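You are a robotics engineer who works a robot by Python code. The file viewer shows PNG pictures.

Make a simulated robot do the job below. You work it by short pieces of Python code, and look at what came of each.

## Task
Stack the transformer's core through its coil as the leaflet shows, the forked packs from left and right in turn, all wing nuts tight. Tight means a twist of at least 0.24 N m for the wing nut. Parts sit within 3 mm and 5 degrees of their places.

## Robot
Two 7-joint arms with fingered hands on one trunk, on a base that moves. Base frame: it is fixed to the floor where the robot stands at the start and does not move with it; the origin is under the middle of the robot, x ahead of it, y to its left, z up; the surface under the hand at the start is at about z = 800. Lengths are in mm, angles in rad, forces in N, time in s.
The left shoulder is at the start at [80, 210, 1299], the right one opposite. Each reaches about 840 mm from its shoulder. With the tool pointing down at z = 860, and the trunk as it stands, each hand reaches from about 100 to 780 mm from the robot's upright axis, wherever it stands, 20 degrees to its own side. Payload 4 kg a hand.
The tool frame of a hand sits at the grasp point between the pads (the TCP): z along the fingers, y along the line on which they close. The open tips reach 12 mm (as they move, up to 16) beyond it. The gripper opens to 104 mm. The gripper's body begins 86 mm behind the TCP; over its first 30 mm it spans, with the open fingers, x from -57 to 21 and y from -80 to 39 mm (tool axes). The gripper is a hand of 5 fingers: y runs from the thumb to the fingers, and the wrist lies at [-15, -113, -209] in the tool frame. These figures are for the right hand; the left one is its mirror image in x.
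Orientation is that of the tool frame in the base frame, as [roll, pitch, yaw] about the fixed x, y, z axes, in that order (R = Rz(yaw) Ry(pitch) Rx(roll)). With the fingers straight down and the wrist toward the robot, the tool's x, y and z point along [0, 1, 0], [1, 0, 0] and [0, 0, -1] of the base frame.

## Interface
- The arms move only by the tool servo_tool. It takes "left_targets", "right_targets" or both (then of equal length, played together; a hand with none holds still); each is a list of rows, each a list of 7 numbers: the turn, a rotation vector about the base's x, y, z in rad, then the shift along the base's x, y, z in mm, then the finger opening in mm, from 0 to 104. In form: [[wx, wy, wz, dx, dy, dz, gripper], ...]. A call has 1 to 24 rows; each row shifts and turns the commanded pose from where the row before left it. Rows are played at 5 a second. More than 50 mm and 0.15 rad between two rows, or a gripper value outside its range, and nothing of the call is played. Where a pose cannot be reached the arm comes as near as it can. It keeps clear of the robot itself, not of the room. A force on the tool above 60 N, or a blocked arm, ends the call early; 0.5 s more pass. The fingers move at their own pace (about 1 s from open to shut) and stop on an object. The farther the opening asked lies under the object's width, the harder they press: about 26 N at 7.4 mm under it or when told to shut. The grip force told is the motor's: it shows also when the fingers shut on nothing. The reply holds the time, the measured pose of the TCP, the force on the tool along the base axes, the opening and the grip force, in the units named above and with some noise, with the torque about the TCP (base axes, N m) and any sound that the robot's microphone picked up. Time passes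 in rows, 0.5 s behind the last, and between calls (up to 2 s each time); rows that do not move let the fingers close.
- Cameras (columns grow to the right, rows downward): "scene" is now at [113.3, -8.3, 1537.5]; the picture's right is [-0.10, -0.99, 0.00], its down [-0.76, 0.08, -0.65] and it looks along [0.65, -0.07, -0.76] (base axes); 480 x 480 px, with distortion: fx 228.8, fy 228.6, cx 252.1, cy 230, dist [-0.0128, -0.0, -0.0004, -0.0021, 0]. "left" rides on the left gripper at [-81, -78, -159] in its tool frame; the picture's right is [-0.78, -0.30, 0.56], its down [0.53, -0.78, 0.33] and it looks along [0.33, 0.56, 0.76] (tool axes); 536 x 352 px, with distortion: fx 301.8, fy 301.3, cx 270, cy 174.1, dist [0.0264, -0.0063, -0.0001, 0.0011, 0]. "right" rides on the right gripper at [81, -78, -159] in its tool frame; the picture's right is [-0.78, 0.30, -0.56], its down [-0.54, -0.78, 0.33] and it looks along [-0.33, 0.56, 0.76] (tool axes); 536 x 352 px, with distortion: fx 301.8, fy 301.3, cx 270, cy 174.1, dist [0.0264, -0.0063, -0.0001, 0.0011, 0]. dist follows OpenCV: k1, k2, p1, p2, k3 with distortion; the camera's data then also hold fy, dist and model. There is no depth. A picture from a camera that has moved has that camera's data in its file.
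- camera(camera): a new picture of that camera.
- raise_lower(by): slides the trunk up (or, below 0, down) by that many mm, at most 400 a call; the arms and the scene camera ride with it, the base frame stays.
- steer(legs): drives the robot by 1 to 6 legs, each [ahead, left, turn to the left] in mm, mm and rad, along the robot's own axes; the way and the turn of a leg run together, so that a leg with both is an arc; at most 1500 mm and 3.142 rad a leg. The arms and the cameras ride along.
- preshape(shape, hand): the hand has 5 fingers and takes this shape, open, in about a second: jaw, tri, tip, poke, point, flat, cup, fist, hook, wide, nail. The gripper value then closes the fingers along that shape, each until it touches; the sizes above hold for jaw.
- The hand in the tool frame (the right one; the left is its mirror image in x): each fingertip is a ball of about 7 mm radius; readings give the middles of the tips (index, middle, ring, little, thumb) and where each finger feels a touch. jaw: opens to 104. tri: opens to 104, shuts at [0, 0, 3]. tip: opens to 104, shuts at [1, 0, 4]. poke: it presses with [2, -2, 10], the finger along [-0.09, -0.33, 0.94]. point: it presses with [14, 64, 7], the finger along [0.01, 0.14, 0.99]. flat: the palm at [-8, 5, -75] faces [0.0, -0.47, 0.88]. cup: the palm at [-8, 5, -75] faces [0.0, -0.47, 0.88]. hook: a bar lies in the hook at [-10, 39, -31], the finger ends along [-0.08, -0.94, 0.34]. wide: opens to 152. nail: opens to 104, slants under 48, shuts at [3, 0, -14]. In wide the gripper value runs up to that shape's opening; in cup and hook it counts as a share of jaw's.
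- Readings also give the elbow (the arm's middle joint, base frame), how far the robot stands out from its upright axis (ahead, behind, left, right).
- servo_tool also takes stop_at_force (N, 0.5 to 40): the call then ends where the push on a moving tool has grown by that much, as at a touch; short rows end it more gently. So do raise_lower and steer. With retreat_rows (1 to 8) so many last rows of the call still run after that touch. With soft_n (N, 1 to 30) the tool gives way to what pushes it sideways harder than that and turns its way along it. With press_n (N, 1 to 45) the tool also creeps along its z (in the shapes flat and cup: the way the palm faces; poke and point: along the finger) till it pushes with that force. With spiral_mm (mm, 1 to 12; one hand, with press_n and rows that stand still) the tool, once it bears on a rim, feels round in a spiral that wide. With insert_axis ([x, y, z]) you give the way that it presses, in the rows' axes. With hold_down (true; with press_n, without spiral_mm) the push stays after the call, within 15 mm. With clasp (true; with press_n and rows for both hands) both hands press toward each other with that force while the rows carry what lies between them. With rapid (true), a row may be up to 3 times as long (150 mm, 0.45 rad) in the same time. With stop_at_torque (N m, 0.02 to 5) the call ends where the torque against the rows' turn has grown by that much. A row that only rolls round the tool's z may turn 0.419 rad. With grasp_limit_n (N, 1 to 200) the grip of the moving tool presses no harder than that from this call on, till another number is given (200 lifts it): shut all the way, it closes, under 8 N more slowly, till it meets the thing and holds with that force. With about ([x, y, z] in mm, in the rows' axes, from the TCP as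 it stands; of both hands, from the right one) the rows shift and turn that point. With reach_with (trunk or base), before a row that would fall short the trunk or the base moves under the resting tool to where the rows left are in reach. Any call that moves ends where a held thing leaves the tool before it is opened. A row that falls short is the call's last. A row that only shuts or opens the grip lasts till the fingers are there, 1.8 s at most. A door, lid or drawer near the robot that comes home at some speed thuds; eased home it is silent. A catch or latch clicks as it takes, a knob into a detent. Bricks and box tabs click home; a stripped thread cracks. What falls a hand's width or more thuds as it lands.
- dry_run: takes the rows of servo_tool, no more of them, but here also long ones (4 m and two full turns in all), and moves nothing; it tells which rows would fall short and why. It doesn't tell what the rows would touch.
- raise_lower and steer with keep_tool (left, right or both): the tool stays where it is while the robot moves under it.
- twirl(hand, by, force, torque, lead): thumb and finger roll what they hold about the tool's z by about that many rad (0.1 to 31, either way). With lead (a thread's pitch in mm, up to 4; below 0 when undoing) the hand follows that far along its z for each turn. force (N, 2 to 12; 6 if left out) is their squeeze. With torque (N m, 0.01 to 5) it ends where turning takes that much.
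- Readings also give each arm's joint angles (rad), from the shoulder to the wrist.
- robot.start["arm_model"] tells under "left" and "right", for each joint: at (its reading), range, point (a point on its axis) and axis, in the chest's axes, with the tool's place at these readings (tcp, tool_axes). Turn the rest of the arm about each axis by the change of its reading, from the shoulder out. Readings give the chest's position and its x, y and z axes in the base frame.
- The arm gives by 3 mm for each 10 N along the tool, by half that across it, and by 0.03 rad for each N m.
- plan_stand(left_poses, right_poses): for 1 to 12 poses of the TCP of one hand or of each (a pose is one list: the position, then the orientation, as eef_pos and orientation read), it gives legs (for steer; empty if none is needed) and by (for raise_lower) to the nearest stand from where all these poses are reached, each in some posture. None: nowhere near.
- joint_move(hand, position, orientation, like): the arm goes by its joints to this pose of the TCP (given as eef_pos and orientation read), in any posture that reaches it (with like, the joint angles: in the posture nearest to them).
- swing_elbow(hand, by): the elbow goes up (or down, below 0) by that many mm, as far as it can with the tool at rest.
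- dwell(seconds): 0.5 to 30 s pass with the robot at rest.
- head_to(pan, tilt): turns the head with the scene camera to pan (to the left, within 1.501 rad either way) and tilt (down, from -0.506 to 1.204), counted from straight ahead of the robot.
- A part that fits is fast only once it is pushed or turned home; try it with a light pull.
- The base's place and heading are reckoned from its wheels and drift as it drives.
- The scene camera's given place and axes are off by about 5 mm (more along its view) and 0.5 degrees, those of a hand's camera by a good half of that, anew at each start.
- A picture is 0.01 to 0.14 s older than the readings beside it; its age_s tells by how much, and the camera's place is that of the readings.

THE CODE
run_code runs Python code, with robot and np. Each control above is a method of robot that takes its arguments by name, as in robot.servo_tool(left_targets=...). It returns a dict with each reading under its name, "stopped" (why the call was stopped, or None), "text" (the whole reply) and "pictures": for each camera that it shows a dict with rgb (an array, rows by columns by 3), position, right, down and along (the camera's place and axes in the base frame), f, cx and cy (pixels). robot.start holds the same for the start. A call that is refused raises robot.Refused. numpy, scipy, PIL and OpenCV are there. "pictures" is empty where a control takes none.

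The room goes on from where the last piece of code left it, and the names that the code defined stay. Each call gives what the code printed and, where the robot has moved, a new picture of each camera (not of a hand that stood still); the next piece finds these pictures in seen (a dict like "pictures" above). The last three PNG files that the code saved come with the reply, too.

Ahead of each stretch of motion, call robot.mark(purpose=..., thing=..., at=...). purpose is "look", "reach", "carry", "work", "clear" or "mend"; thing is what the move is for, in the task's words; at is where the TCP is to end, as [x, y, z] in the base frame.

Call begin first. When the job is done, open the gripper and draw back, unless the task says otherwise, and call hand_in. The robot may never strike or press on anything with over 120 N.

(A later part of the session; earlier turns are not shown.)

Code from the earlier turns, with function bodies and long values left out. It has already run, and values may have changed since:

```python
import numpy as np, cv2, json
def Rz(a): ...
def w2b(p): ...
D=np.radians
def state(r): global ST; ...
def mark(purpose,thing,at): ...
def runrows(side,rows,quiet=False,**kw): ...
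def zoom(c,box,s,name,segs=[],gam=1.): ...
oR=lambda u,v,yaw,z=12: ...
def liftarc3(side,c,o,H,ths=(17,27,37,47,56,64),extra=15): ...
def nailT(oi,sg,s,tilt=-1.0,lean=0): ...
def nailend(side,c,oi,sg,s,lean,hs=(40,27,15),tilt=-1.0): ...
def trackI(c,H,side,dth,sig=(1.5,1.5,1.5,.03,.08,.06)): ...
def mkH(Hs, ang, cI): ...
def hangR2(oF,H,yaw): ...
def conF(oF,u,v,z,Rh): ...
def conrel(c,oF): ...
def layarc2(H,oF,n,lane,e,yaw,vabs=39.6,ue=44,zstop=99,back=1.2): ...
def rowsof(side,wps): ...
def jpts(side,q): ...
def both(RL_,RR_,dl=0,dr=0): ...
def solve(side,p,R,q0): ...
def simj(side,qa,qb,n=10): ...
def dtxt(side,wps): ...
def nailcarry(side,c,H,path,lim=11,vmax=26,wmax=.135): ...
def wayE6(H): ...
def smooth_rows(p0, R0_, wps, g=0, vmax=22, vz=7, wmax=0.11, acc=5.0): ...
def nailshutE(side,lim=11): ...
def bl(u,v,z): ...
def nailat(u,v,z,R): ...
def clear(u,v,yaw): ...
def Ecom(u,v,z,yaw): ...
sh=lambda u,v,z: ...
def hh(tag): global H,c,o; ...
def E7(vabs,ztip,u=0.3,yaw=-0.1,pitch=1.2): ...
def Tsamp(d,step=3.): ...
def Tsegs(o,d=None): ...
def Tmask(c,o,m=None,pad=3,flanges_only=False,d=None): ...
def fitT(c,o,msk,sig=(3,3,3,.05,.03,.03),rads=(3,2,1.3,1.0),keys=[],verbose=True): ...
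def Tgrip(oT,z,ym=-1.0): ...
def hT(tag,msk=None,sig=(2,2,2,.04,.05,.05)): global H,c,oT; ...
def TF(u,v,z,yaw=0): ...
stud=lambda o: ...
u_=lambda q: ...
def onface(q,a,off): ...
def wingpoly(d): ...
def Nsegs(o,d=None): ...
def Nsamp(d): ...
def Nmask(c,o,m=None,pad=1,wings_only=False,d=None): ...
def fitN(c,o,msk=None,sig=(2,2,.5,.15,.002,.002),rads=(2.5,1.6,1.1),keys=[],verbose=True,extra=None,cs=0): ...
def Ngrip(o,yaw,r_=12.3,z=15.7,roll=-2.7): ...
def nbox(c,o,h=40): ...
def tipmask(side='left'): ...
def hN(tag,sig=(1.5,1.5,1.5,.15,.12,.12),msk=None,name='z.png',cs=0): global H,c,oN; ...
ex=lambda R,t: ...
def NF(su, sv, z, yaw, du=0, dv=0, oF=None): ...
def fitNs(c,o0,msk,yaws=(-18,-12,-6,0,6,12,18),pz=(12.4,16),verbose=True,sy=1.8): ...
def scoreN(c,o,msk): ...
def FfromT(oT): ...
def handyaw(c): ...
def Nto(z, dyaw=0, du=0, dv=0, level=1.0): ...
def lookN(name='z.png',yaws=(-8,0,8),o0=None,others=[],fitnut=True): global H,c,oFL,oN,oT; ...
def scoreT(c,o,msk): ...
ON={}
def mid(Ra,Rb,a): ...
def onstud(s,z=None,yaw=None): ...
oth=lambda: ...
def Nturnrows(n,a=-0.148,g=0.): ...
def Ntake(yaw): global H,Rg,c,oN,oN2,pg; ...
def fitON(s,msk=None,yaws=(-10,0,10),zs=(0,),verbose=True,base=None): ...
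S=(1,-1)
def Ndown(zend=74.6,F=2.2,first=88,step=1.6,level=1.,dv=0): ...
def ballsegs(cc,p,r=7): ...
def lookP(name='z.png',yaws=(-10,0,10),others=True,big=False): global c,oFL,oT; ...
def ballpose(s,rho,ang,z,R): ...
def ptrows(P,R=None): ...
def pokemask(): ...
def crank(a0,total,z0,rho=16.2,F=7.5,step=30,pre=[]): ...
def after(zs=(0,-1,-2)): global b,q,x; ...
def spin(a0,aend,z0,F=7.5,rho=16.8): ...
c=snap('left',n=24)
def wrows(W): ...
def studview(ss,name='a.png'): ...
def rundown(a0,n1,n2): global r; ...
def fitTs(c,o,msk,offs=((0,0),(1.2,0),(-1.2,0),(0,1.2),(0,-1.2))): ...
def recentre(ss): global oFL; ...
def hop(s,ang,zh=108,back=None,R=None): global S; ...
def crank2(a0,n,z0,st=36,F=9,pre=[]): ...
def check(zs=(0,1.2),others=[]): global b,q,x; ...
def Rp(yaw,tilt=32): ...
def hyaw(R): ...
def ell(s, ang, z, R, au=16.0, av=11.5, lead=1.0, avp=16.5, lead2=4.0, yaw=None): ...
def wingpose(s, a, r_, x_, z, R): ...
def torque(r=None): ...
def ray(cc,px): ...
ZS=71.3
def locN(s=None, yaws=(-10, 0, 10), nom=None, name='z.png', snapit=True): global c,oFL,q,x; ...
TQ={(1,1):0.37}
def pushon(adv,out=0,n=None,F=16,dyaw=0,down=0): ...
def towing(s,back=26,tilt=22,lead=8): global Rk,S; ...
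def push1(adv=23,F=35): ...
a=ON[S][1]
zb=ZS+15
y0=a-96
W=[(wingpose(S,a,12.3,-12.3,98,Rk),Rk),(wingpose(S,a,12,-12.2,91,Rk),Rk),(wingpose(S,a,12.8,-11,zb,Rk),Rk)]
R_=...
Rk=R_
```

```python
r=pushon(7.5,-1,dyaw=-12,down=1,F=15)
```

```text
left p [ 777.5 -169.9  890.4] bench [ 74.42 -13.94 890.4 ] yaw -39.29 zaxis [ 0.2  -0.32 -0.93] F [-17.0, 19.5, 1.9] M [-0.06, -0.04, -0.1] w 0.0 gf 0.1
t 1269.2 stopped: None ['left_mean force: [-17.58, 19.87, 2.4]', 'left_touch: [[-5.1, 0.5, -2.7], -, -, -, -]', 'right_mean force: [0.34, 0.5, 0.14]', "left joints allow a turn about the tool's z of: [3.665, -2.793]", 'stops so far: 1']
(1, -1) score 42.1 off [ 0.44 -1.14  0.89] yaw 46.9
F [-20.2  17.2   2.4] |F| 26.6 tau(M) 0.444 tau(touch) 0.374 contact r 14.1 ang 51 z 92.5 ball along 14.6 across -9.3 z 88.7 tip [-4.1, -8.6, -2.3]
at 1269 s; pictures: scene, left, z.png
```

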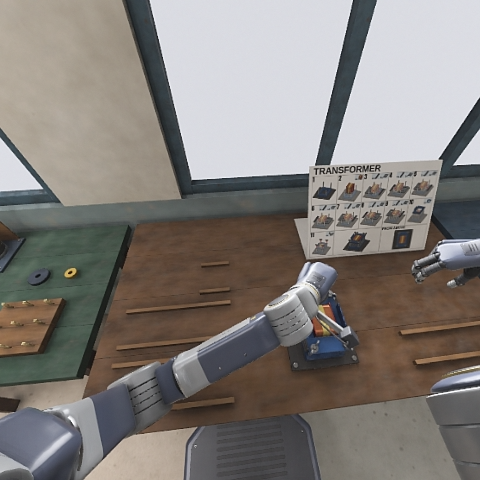

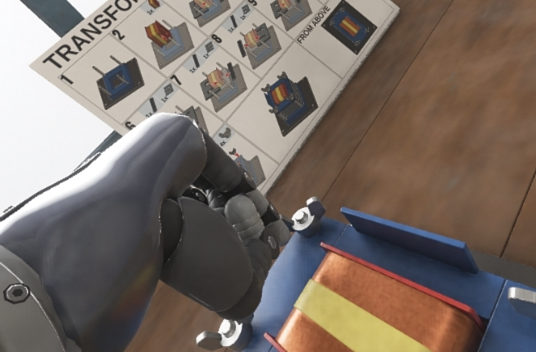

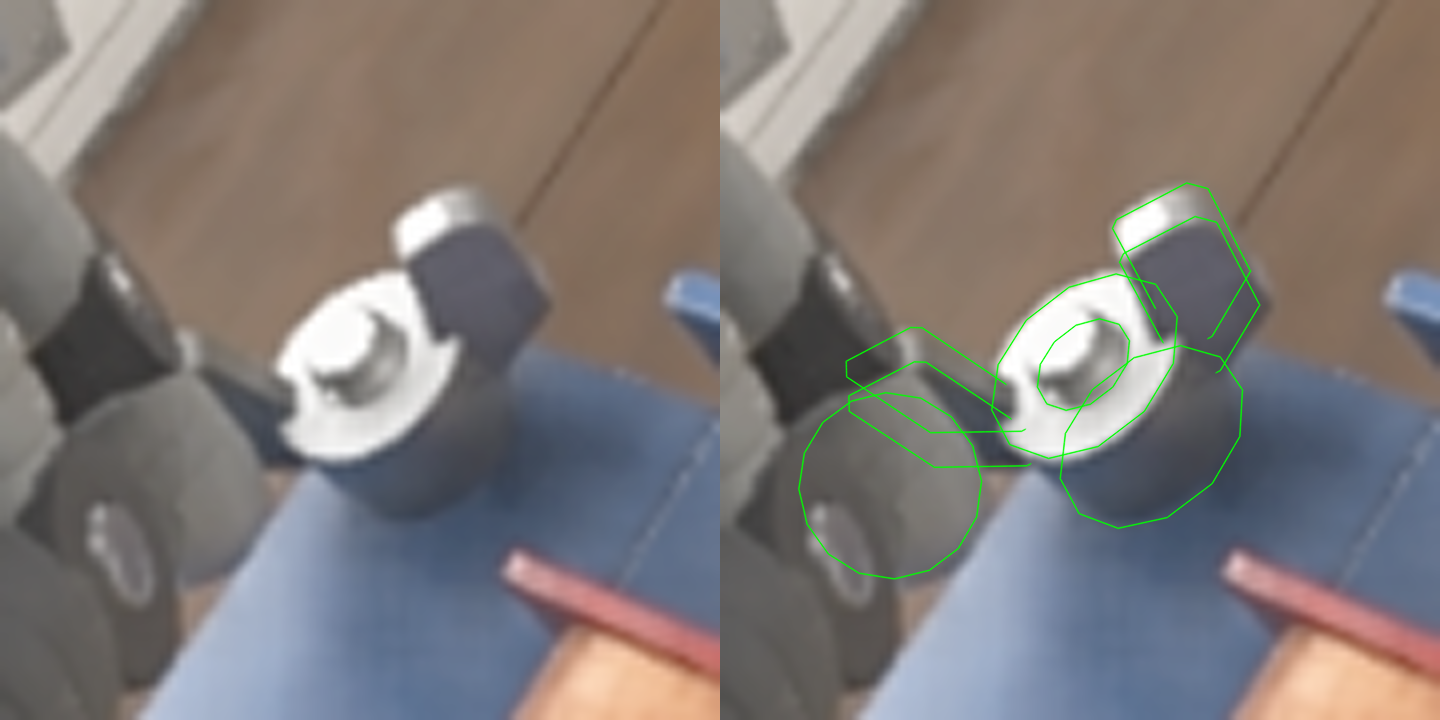

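```python
TQ[(1,-1)]=0.38; HIST=[(s,round(ON[s][1],1),TQ[s]) for s in TQ]; print(HIST)
ON[(1,1)][1]=65.7
r=towing((1,1),back=24)
locN(); torque()
for s in ON:
    if s!=S: fitON(s,pokemask(),yaws=(-6,0,6))
```

```text
[((1, 1), np.float64(65.3), 0.37), ((-1, -1), np.float64(10.0), 0.35), ((-1, 1), np.float64(-45.9), 0.35), ((1, -1), np.float64(46.9), 0.38)]
every row is in reach
 [[75.0, -14.0, 890.0], [66.0, -6.0, 890.0], [66.0, -6.0, 894.0], [66.0, -6.0, 901.0], [65.0, 3.0, 909.0], [63.0, 19.0, 912.0], [60.0, 43.0, 910.0], [58.0, 60.0, 909.0], [57.0, 68.0, 909.0]]
left p [775.9 -82.3 908.9] bench [ 59.75  72.44 908.9 ] yaw -31.64 zaxis [ 0.25 -0.3  -0.92] F [-0.2, -0.2, -0.2] M [0.0, 0.01, 0.04] w 0.0 gf 0.1
t 1271.5 stopped: None ["left joints allow a turn about the tool's z of: [4.363, -3.316]", 'stops so far: 1']
(1, 1) score 55.4 off [ 0.02 -0.35  1.29] yaw 66.1
F [-0.2 -0.2 -0.2] |F| 0.3 tau(M) 0.045 ball along 19.1 across -14.3 z 105.1 tip [-2.9, -2.4, 1.7]
(-1, 1) score 24.7 off [ 0.23  0.17 70.87] yaw -43.4
(-1, -1) score 0.0 off [-0.  -0.  71.3] yaw 4.0
(1, -1) score 50.3 off [-0.    0.08 71.15] yaw 47.2
at 1271 s; pictures: scene, right, left, z.png
```

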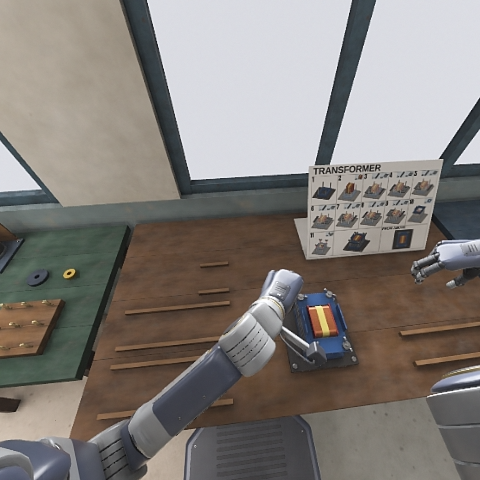

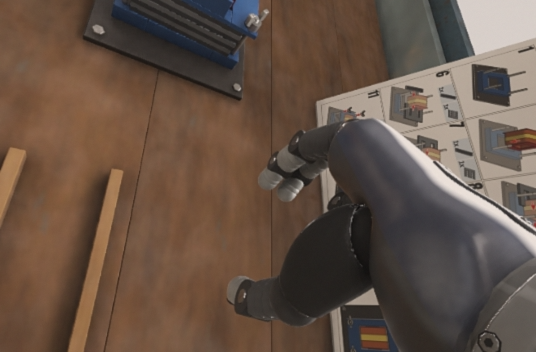

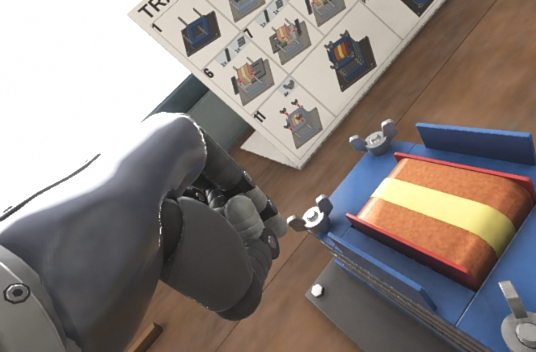

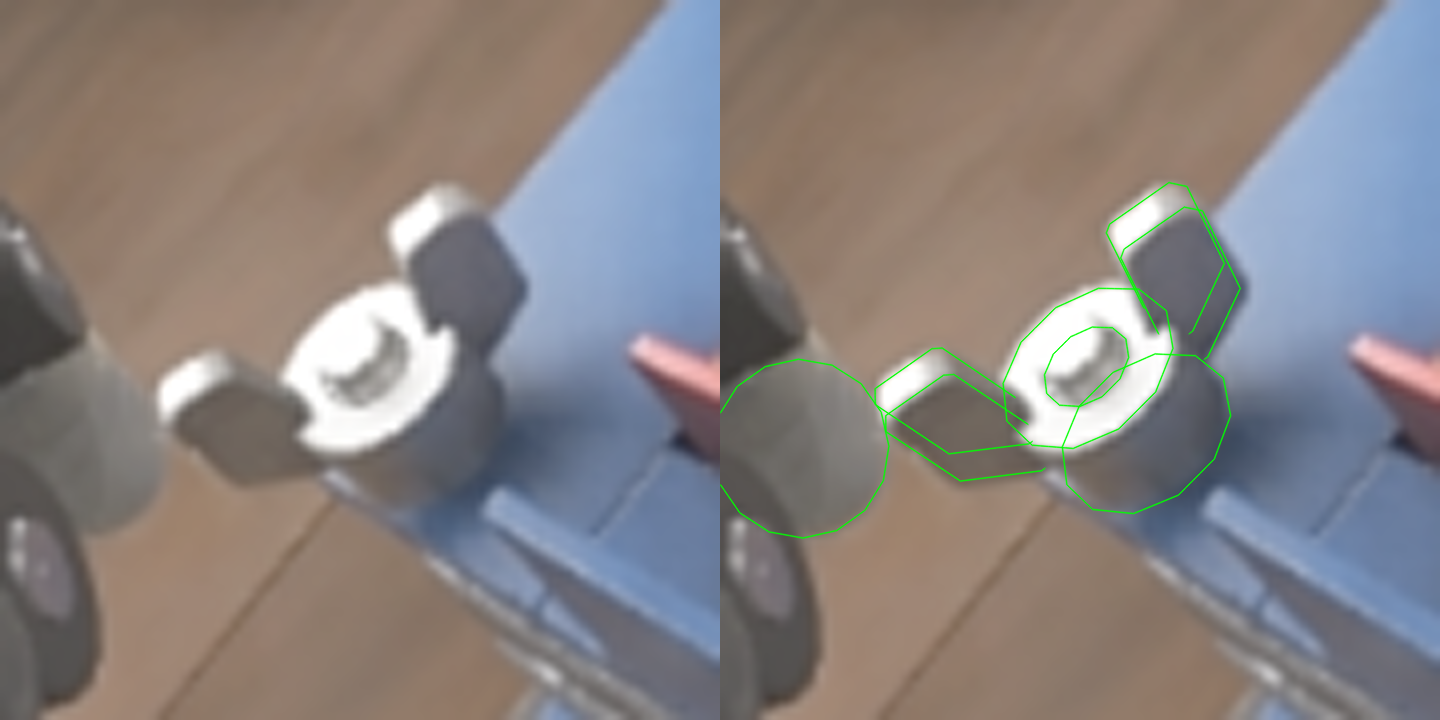

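```python
r=push1(22)
```

```text
left p [785.9 -95.5 889.5] bench [ 71.61  60.88 889.5 ] yaw -32.47 zaxis [ 0.23 -0.29 -0.93] F [-16.5, 20.8, 0.3] M [-0.01, 0.02, -0.17] w 0.0 gf 0.1
t 1275.6 stopped: None ['left_mean force: [-15.44, 19.26, 0.79]', 'left_touch: [[-6.2, -2.3, -1.1], -, -, -, -]', 'right_mean force: [0.34, -0.04, 0.32]', "left joints allow a turn about the tool's z of: [4.189, -3.142]", 'stops so far: 1']
(1, 1) score 44.9 off [-0.23 -0.31 -0.37] yaw 59.0
F [-18.   16.9   0.8] |F| 24.7 tau(M) 0.282 tau(touch) 0.257 contact r 11.0 ang 66 z 88.7 ball along 13.2 across -8.3 z 85.7 tip [-4.2, -10.0, -1.0]
at 1276 s; pictures: scene, right, left, z.png
```

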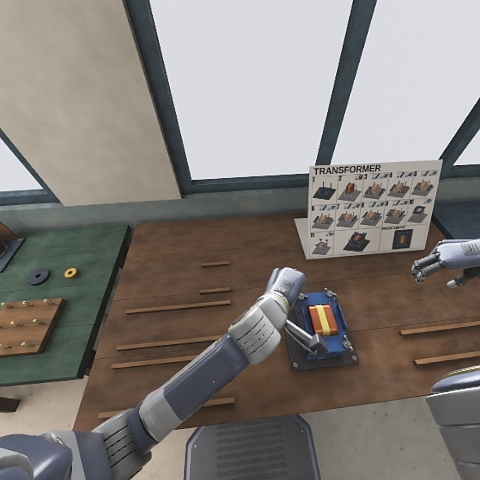

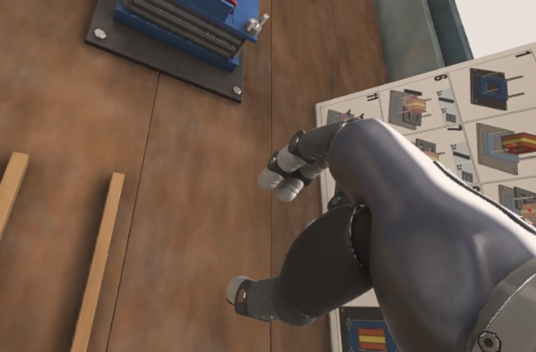

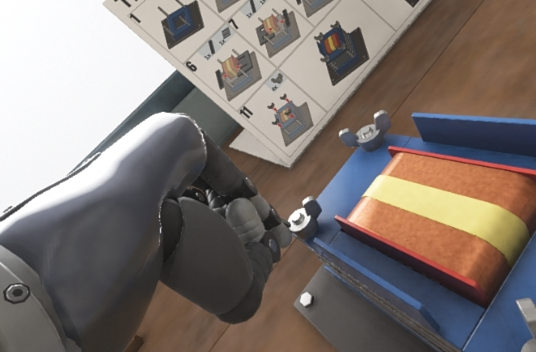

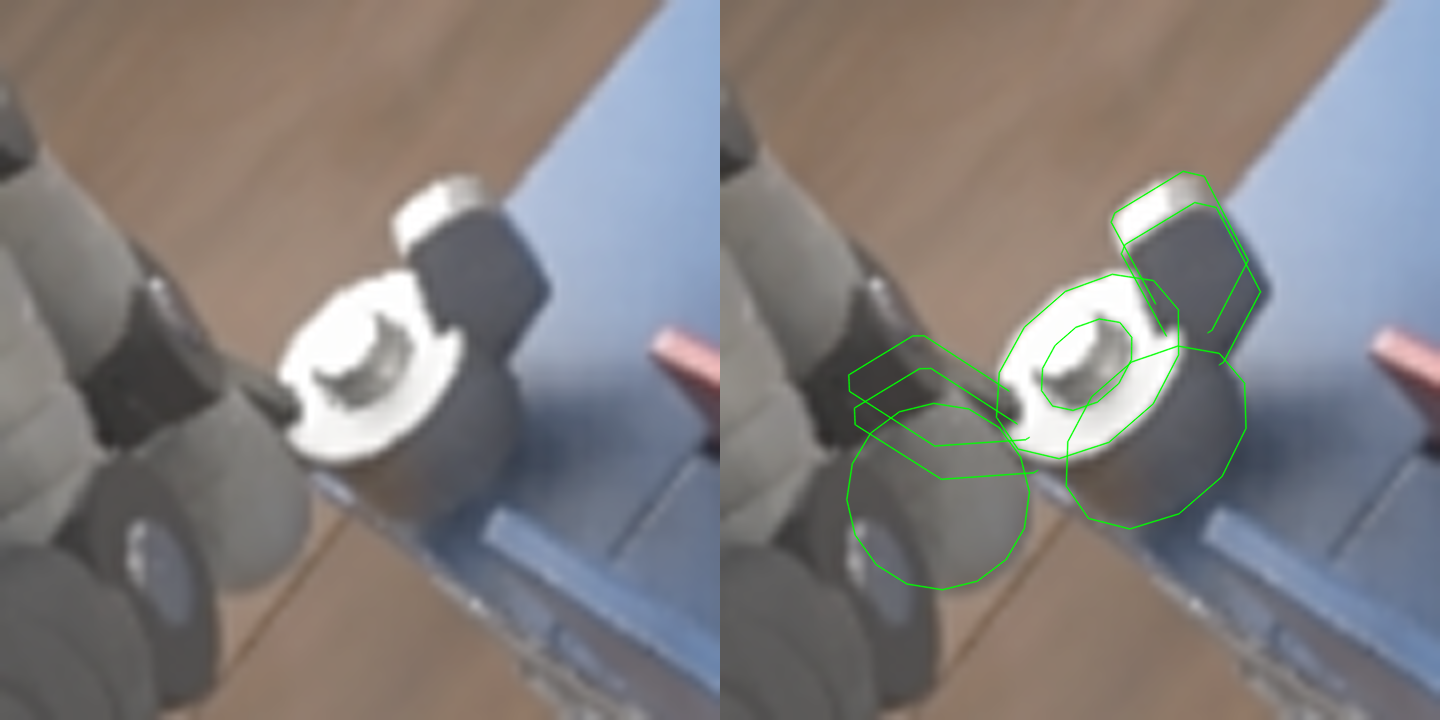

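```python
r=pushon(5.5,3,dyaw=-14,down=.5,F=15)
```

```text
left p [788.1 -97.3 889.5] bench [ 74.05  59.43 889.5 ] yaw -46.98 zaxis [ 0.14 -0.35 -0.93] F [-21.3, 21.8, 1.4] M [-0.06, -0.04, -0.09] w 0.0 gf 0.0
t 1277.1 stopped: None ['left_mean force: [-21.6, 21.38, 1.42]', 'left_touch: [[-5.1, -1.2, -2.6], -, -, -, -]', 'right_mean force: [-0.38, 0.09, 0.14]', "left joints allow a turn about the tool's z of: [3.84, -3.491]", 'stops so far: 1']
(1, 1) score 42.1 off [-0.63 -1.18  0.44] yaw 48.2
F [-24.4  18.2   1.4] |F| 30.4 tau(M) 0.455 tau(touch) 0.365 contact r 12.0 ang 55 z 91.2 ball along 13.4 across -8.8 z 86.3 tip [-4.2, -10.0, -1.0]
at 1277 s; pictures: scene, left, z.png
```

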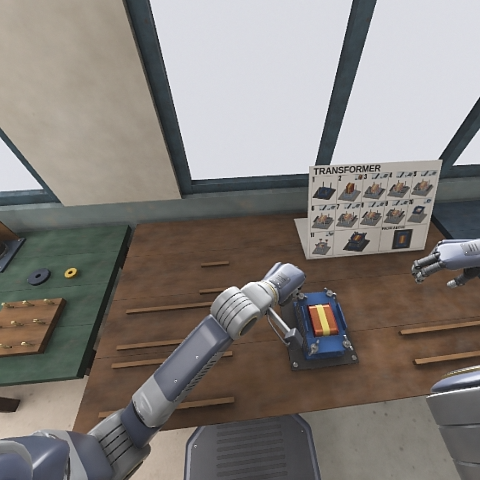

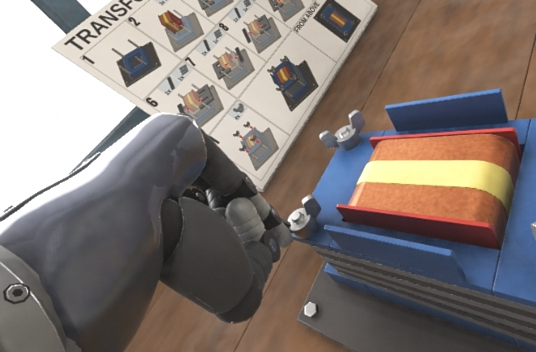

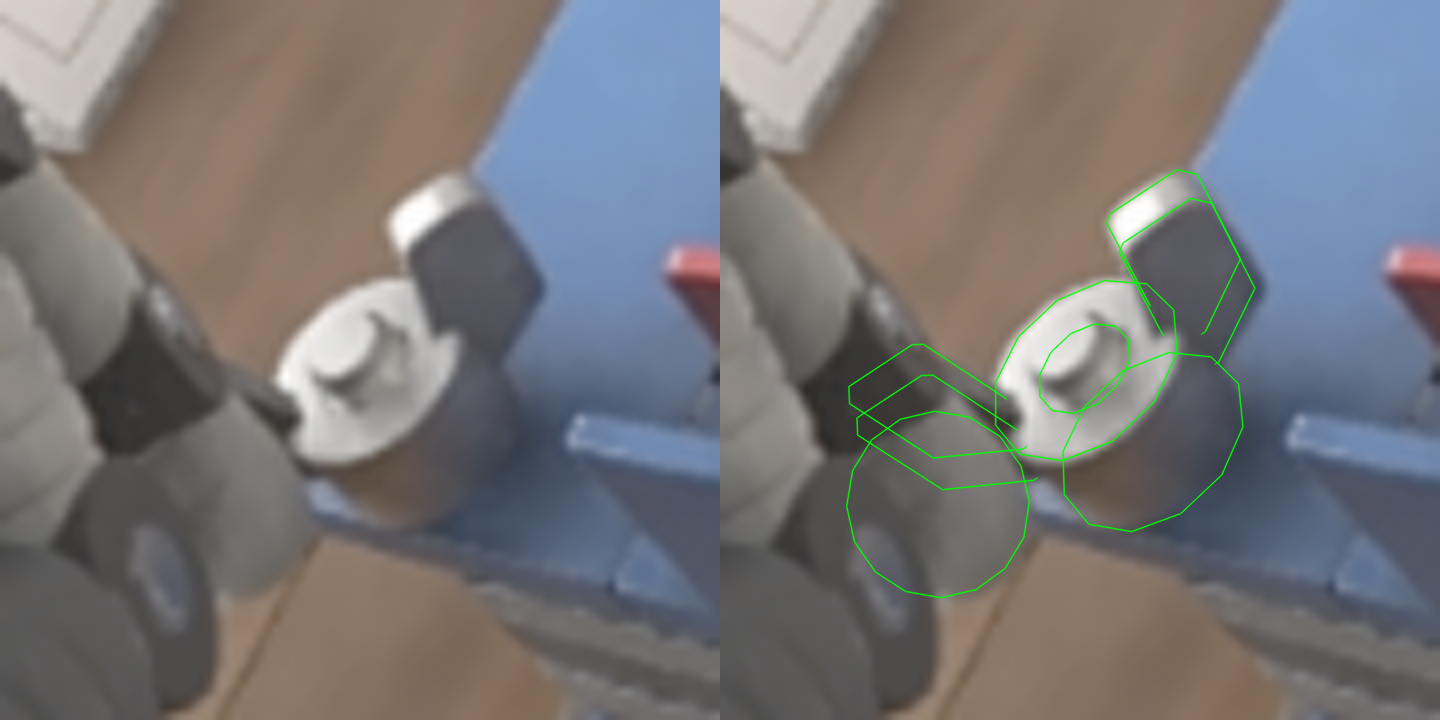

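```python
TQ[(1,1)]=0.41; ON[(-1,-1)][1]=10.
r=towing((-1,-1),back=27,lead=12)
locN(); torque()
def push1(adv=26,F=38,dyaw=-12,r0=15.5,cur=0.003):
    global Rk
    a=ON[S][1]; zb=ZS+14.5; R0=Rk
    W=[(wingpose(S,a,r0,-13.5,98,R0),R0),(wingpose(S,a,r0,-13,91,R0),R0),(wingpose(S,a,r0,-12,zb,R0),R0)]
    n=int(np.ceil((adv+3)/2.6))
    for i in range(1,n+1):
        x_=-12+(adv+3)*i/n; Rk=Rz(D(dyaw)*max(0,i-n/2)/(n/2))@R0; W.append((wingpose(S,a,r0-cur*max(0,x_+9)**2,x_,zb-0.06*max(0,x_+9),Rk),Rk))
    mark('work','wing nut',W[-1][0]); r=runrows('left',wrows(W)+[[0.]*7]*3,stop_at_force=F)
    locN(yaws=(-40,-30,-20,-10,0)); torque(); return r
```

```text
every row is in reach
 [[73.0, 60.0, 889.0], [63.0, 69.0, 889.0], [63.0, 69.0, 895.0], [63.0, 69.0, 907.0], [54.0, 62.0, 912.0], [36.0, 48.0, 912.0], [18.0, 34.0, 911.0], [-0.0, 20.0, 910.0], [-18.0, 6.0, 910.0], [-36.0, -8.0, 909.0], [-45.0, -15.0, 909.0]]
left p [ 661. -150.  907.] bench [-43.75 -11.67 907.  ] yaw -91.21 zaxis [-0.13 -0.36 -0.92] F [-0.8, 0.0, -1.0] M [-0.03, -0.01, 0.01] w 0.0 gf 0.0
t 1279.8 stopped: None ["left joints allow a turn about the tool's z of: [2.967, -2.094]", 'stops so far: 1']
(-1, -1) score 41.4 off [ 0.34 -0.1  -0.62] yaw 11.0
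F [-0.8 -0.1 -1. ] |F| 1.3 tau(M) 0.023 ball along 19.1 across -13.7 z 103.4 tip [-0.9, 0.6, 3.0]
at 1280 s; pictures: scene, right, left, z.png
```

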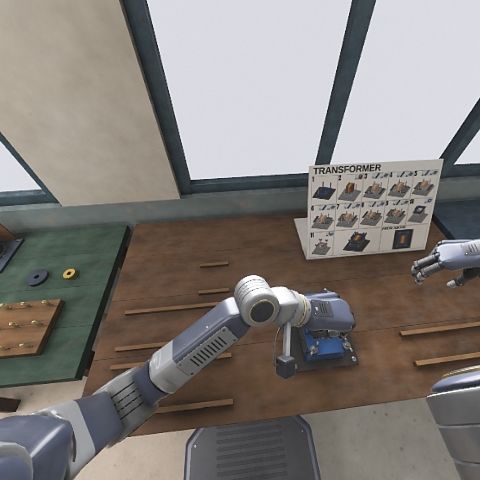

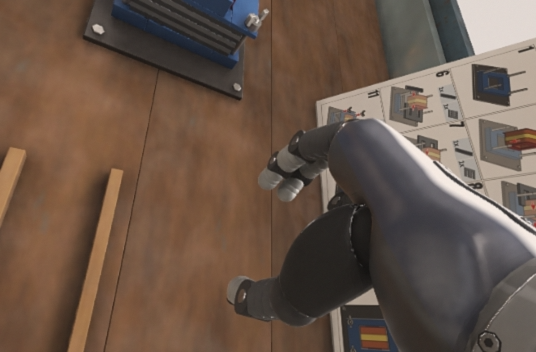

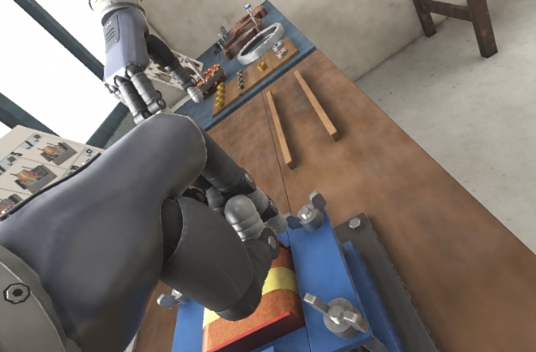

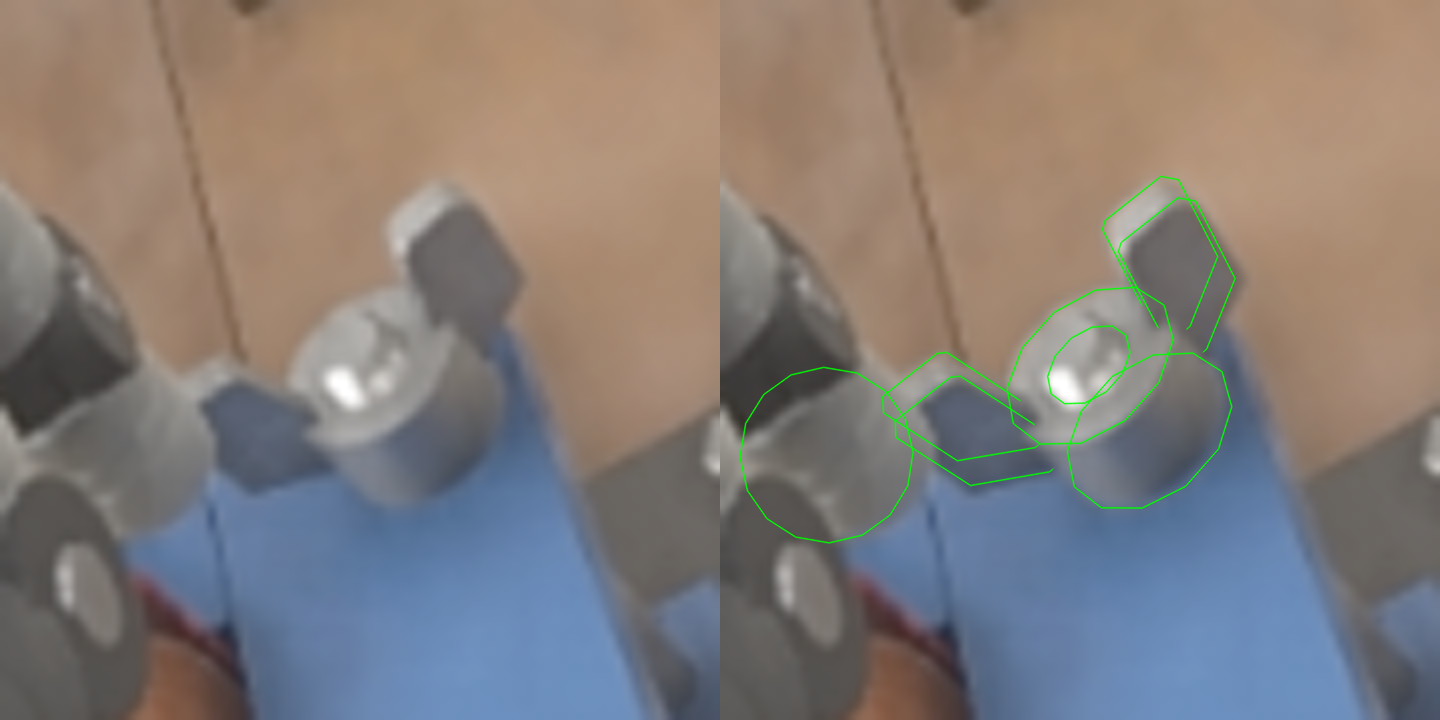

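```python
r=push1(26,dyaw=-8,r0=15.2)
```

```text
left p [ 658.1 -172.5  889.2] bench [-43.25 -34.35 889.2 ] yaw -100.49 zaxis [-0.19 -0.32 -0.93] F [0.2, 26.2, 1.9] M [-0.01, -0.02, -0.1] w 0.0 gf 0.0
t 1284.0 stopped: None ['left_mean force: [-0.36, 24.75, 2.62]', 'left_touch: [[-6.8, -2.1, -2.2], -, -, -, -]', 'right_mean force: [-0.17, 0.29, 0.39]', "left joints allow a turn about the tool's z of: [2.618, -2.618]", 'stops so far: 1']
(-1, -1) score 34.8 off [ 0.7  -0.37 -0.42] yaw -11.9
F [-3.8 24.5  2.6] |F| 24.9 tau(M) 0.364 tau(touch) 0.296 contact r 12.2 ang -1 z 90.8 ball along 14.2 across -9.5 z 86.5 tip [-4.3, -10.3, -1.0]
at 1284 s; pictures: scene, right, left, z.png
```

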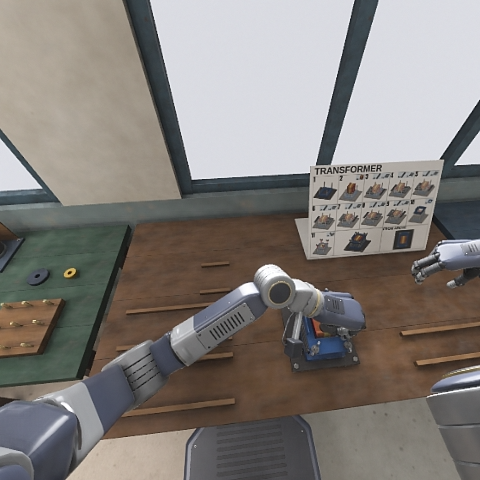

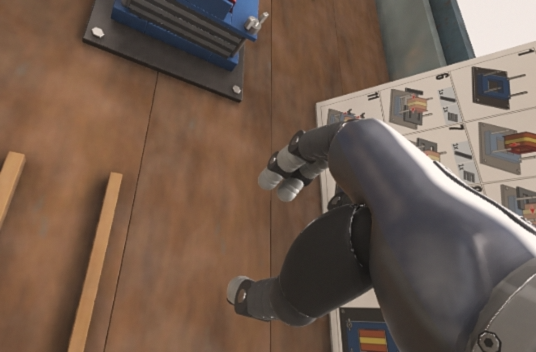

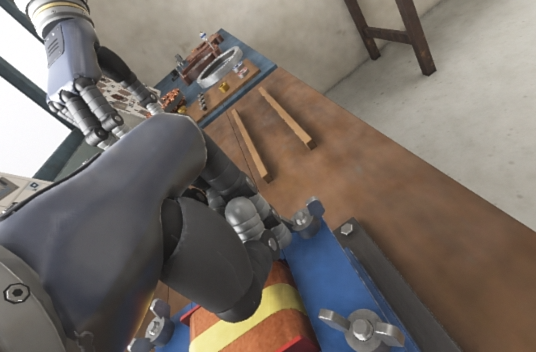

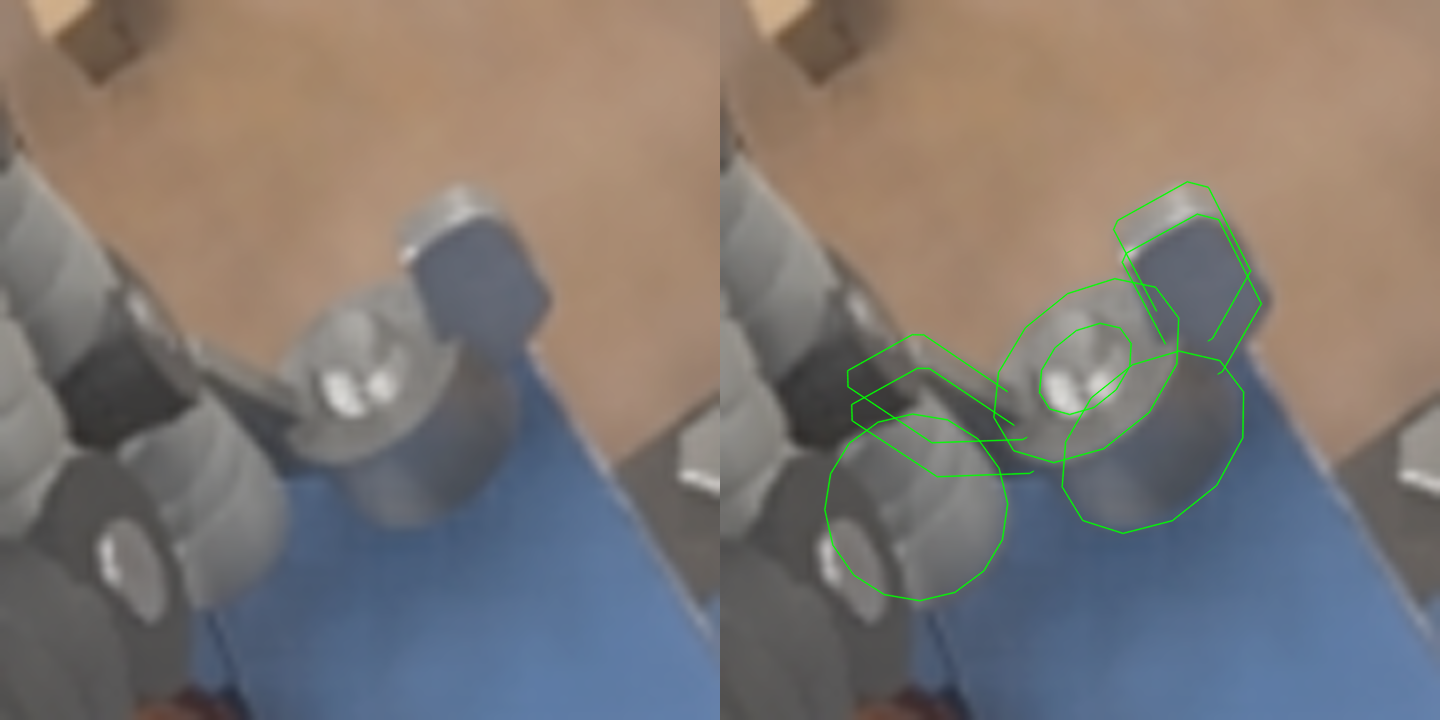

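```python
r=pushon(6.5,-1,dyaw=-14,down=.5,F=15)
```

```text
left p [ 657.2 -175.2  890. ] bench [-43.74 -37.15 890.  ] yaw -114.59 zaxis [-0.27 -0.27 -0.93] F [4.1, 31.2, 2.5] M [-0.08, 0.04, -0.1] w 0.0 gf 0.1
t 1285.5 stopped: None ['left_mean force: [4.45, 31.78, 3.31]', 'left_touch: [[-5.5, -1.0, -3.2], -, -, -, -]', 'right_mean force: [-0.01, 0.19, 0.01]', "left joints allow a turn about the tool's z of: [2.094, -2.793]", 'stops so far: 1']
(-1, -1) score 34.0 off [ 0.07  0.64 -1.2 ] yaw -22.0
F [-0.  32.1  3.3] |F| 32.3 tau(M) 0.495 tau(touch) 0.425 contact r 13.7 ang -15 z 91.9 ball along 15.0 across -9.5 z 86.3 tip [-4.3, -10.3, -1.0]
at 1286 s; pictures: scene, left, z.png
```

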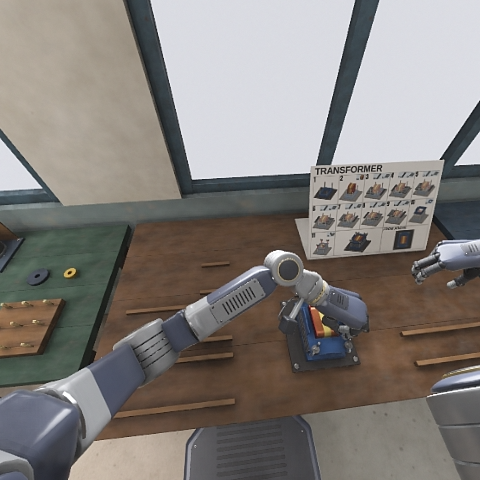

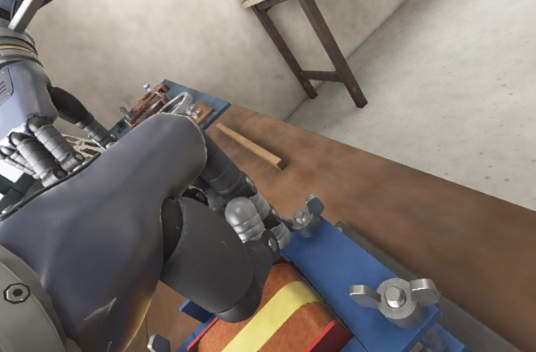

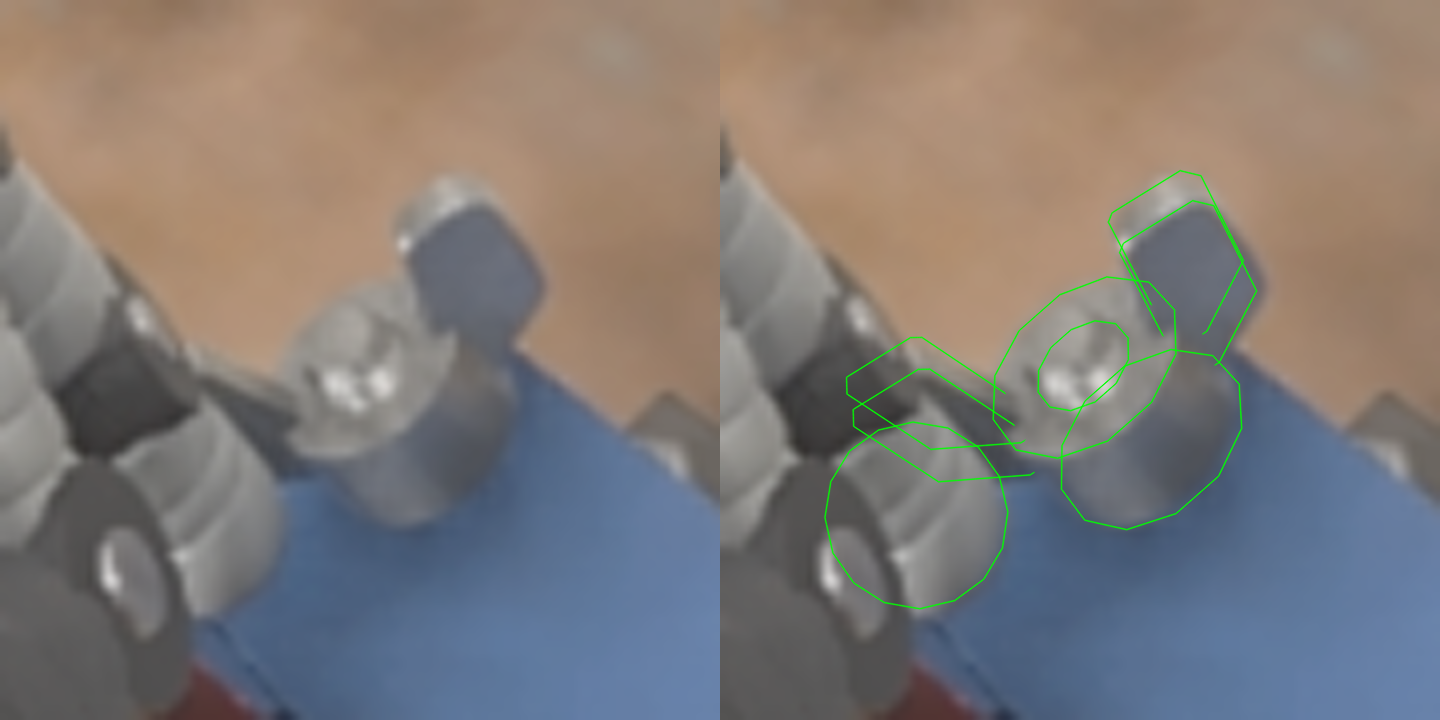

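```python
TQ[(-1,-1)]=0.45; ON[(-1,1)][1]=-45.5
s=(-1,1); R_=Rp(-144,17); R2=Rp(-168,17)
print(dtxt('left',[(wingpose(s,-45.5,15,-14,108,c['hR']),c['hR'],0),(wingpose(s,-45.5,15,-14,108,R_),R_,0),(wingpose(s,-45.5,15,-12,86,R_),R_,0),(wingpose(s,-45.5,12,20,84,R2),R2,0)]))
x,q,_=fitON(s,pokemask(),yaws=(-6,0,6))
```

```text
every row is in reach
(-1, 1) score 39.3 off [ 0.24 -0.22 70.47] yaw -44.2
at 1286 s; pictures: scene
```

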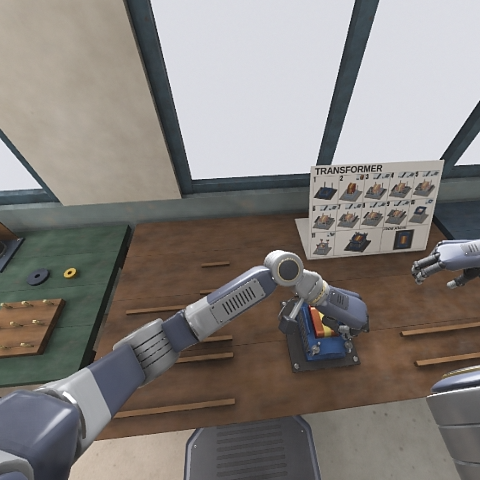

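```python
ON[(-1,1)][1]=-44.5
def unload():
    F=np.array(ST.get('left_mean force',ST['left_ft_force']),float); F[2]=0; d=F/np.linalg.norm(F); give=-0.36*F; back=np.linalg.norm(give)+max(0,-ST['left_fingertips'][0][1])+2
    return [[0.,0.,0.,*map(float,d*back*k),0.] for k in (.5,.5)],c['hp']+give+d*back,give
def towing(s,tilt=22,lead=8):
    global S,Rk
    p0=c['hp']; R0=c['hR']; rows,p1,give=unload()
    S=s; a2=ON[s][1]; Rk=Rp(a2-90-lead,tilt); pt=wingpose(s,a2,14.,-13,105,Rk); pa=p1.copy(); pa[2]=pt[2]+4
    rows+=smooth_rows(p1,R0,[(pa,R0),(pt,Rk)],0.,vmax=26,vz=12,acc=10.,wmax=.135)
    t=robot.dry_run(left_targets=rows)['text']; print(t[:22],np.array([w2b(p) for p in p0+give+np.cumsum(np.array(rows)[:,3:6],0)]).round(0).tolist())
    if not t.startswith('every'): print(t); return
    mark('reach','wing nut',wingpose(s,a2,14.8,-11,ZS+15,Rk)); return runrows('left',rows)
r=towing((-1,1),tilt=17,lead=10)
locN(); torque()
for s in ON:
    if s!=S: fitON(s,pokemask(),yaws=(-6,0,6))
```

```text
every row is in reach
 [[-43.0, -38.0, 888.0], [-43.0, -26.0, 888.0], [-43.0, -26.0, 894.0], [-43.0, -26.0, 906.0], [-43.0, -17.0, 911.0], [-42.0, -0.0, 910.0], [-41.0, 16.0, 909.0], [-41.0, 33.0, 908.0], [-40.0, 42.0, 907.0]]
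left p [673.5 -95.4 907.5] bench [-39.55  44.19 907.5 ] yaw -144.56 zaxis [-0.29 -0.07 -0.95] F [0.6, -0.9, 0.0] M [0.02, -0.02, 0.0] w 0.0 gf 0.0
t 1287.8 stopped: None ["left joints allow a turn about the tool's z of: [1.745, -2.618]", 'stops so far: 1']
(-1, 1) score 37.7 off [ 0.35  0.24 -0.83] yaw -44.5
F [ 0.7 -0.8  0. ] |F| 1.1 tau(M) -0.017 ball along 15.2 across -12.3 z 104.9 tip [-2.0, 1.5, 2.7]
(1, 1) score 0.0 off [ 0.   0.  71.3] yaw 42.2
(-1, -1) score 0.0 off [-0.  -0.  71.3] yaw -28.0
(1, -1) score 7.7 off [-0.02  0.05 70.8 ] yaw 51.1
at 1288 s; pictures: scene, right, left, z.png
```

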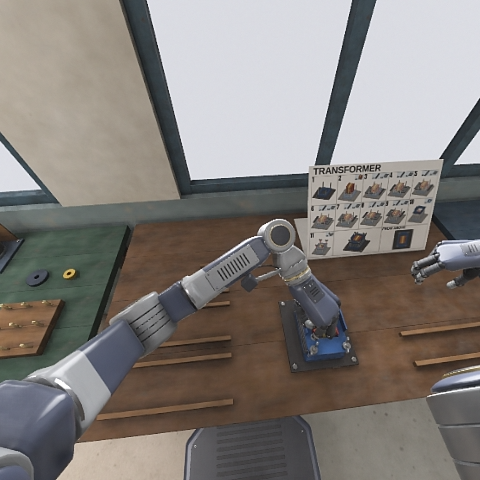

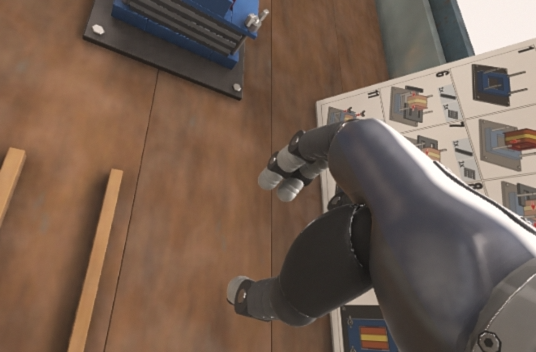

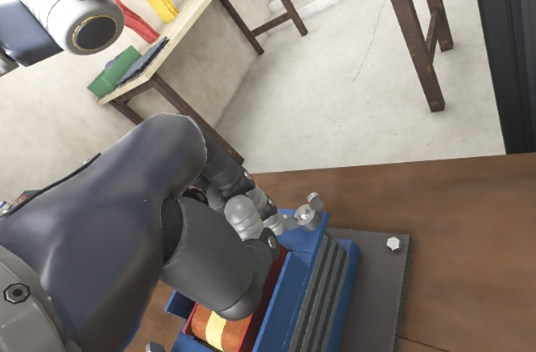

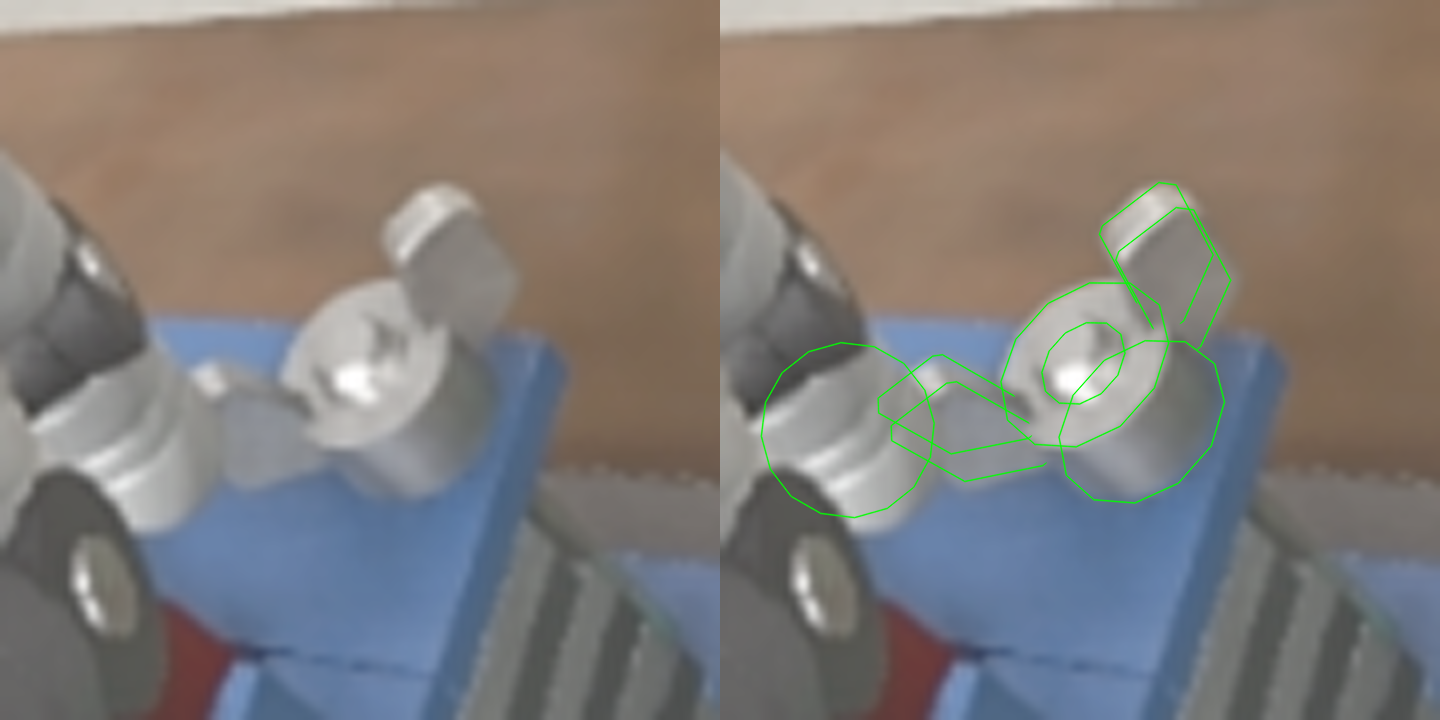

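```python
r=push1(27,dyaw=-12,r0=14.8,cur=0.004)
```

```text
left p [ 654.9 -108.7  889.1] bench [-55.95  28.26 889.1 ] yaw -156.13 zaxis [-0.3  -0.01 -0.95] F [22.8, 14.3, 4.9] M [0.01, 0.12, -0.05] w 0.0 gf 0.0
t 1292.0 stopped: None ['left_mean force: [21.49, 14.52, 5.18]', 'left_touch: [[-5.3, -5.9, -5.8], -, -, -, -]', 'right_mean force: [-0.17, -0.06, -0.23]', "left joints allow a turn about the tool's z of: [1.571, -2.793]", 'stops so far: 1']
(-1, 1) score 41.2 off [ 0.25  1.59 -0.75] yaw -52.0
F [19.3 17.4  5.2] |F| 26.4 tau(M) 0.439 tau(touch) 0.391 contact r 15.1 ang -47 z 92.3 ball along 17.1 across -11.4 z 90.6 tip [-5.9, -16.3, -7.1]
at 1292 s; pictures: scene, left, z.png
```

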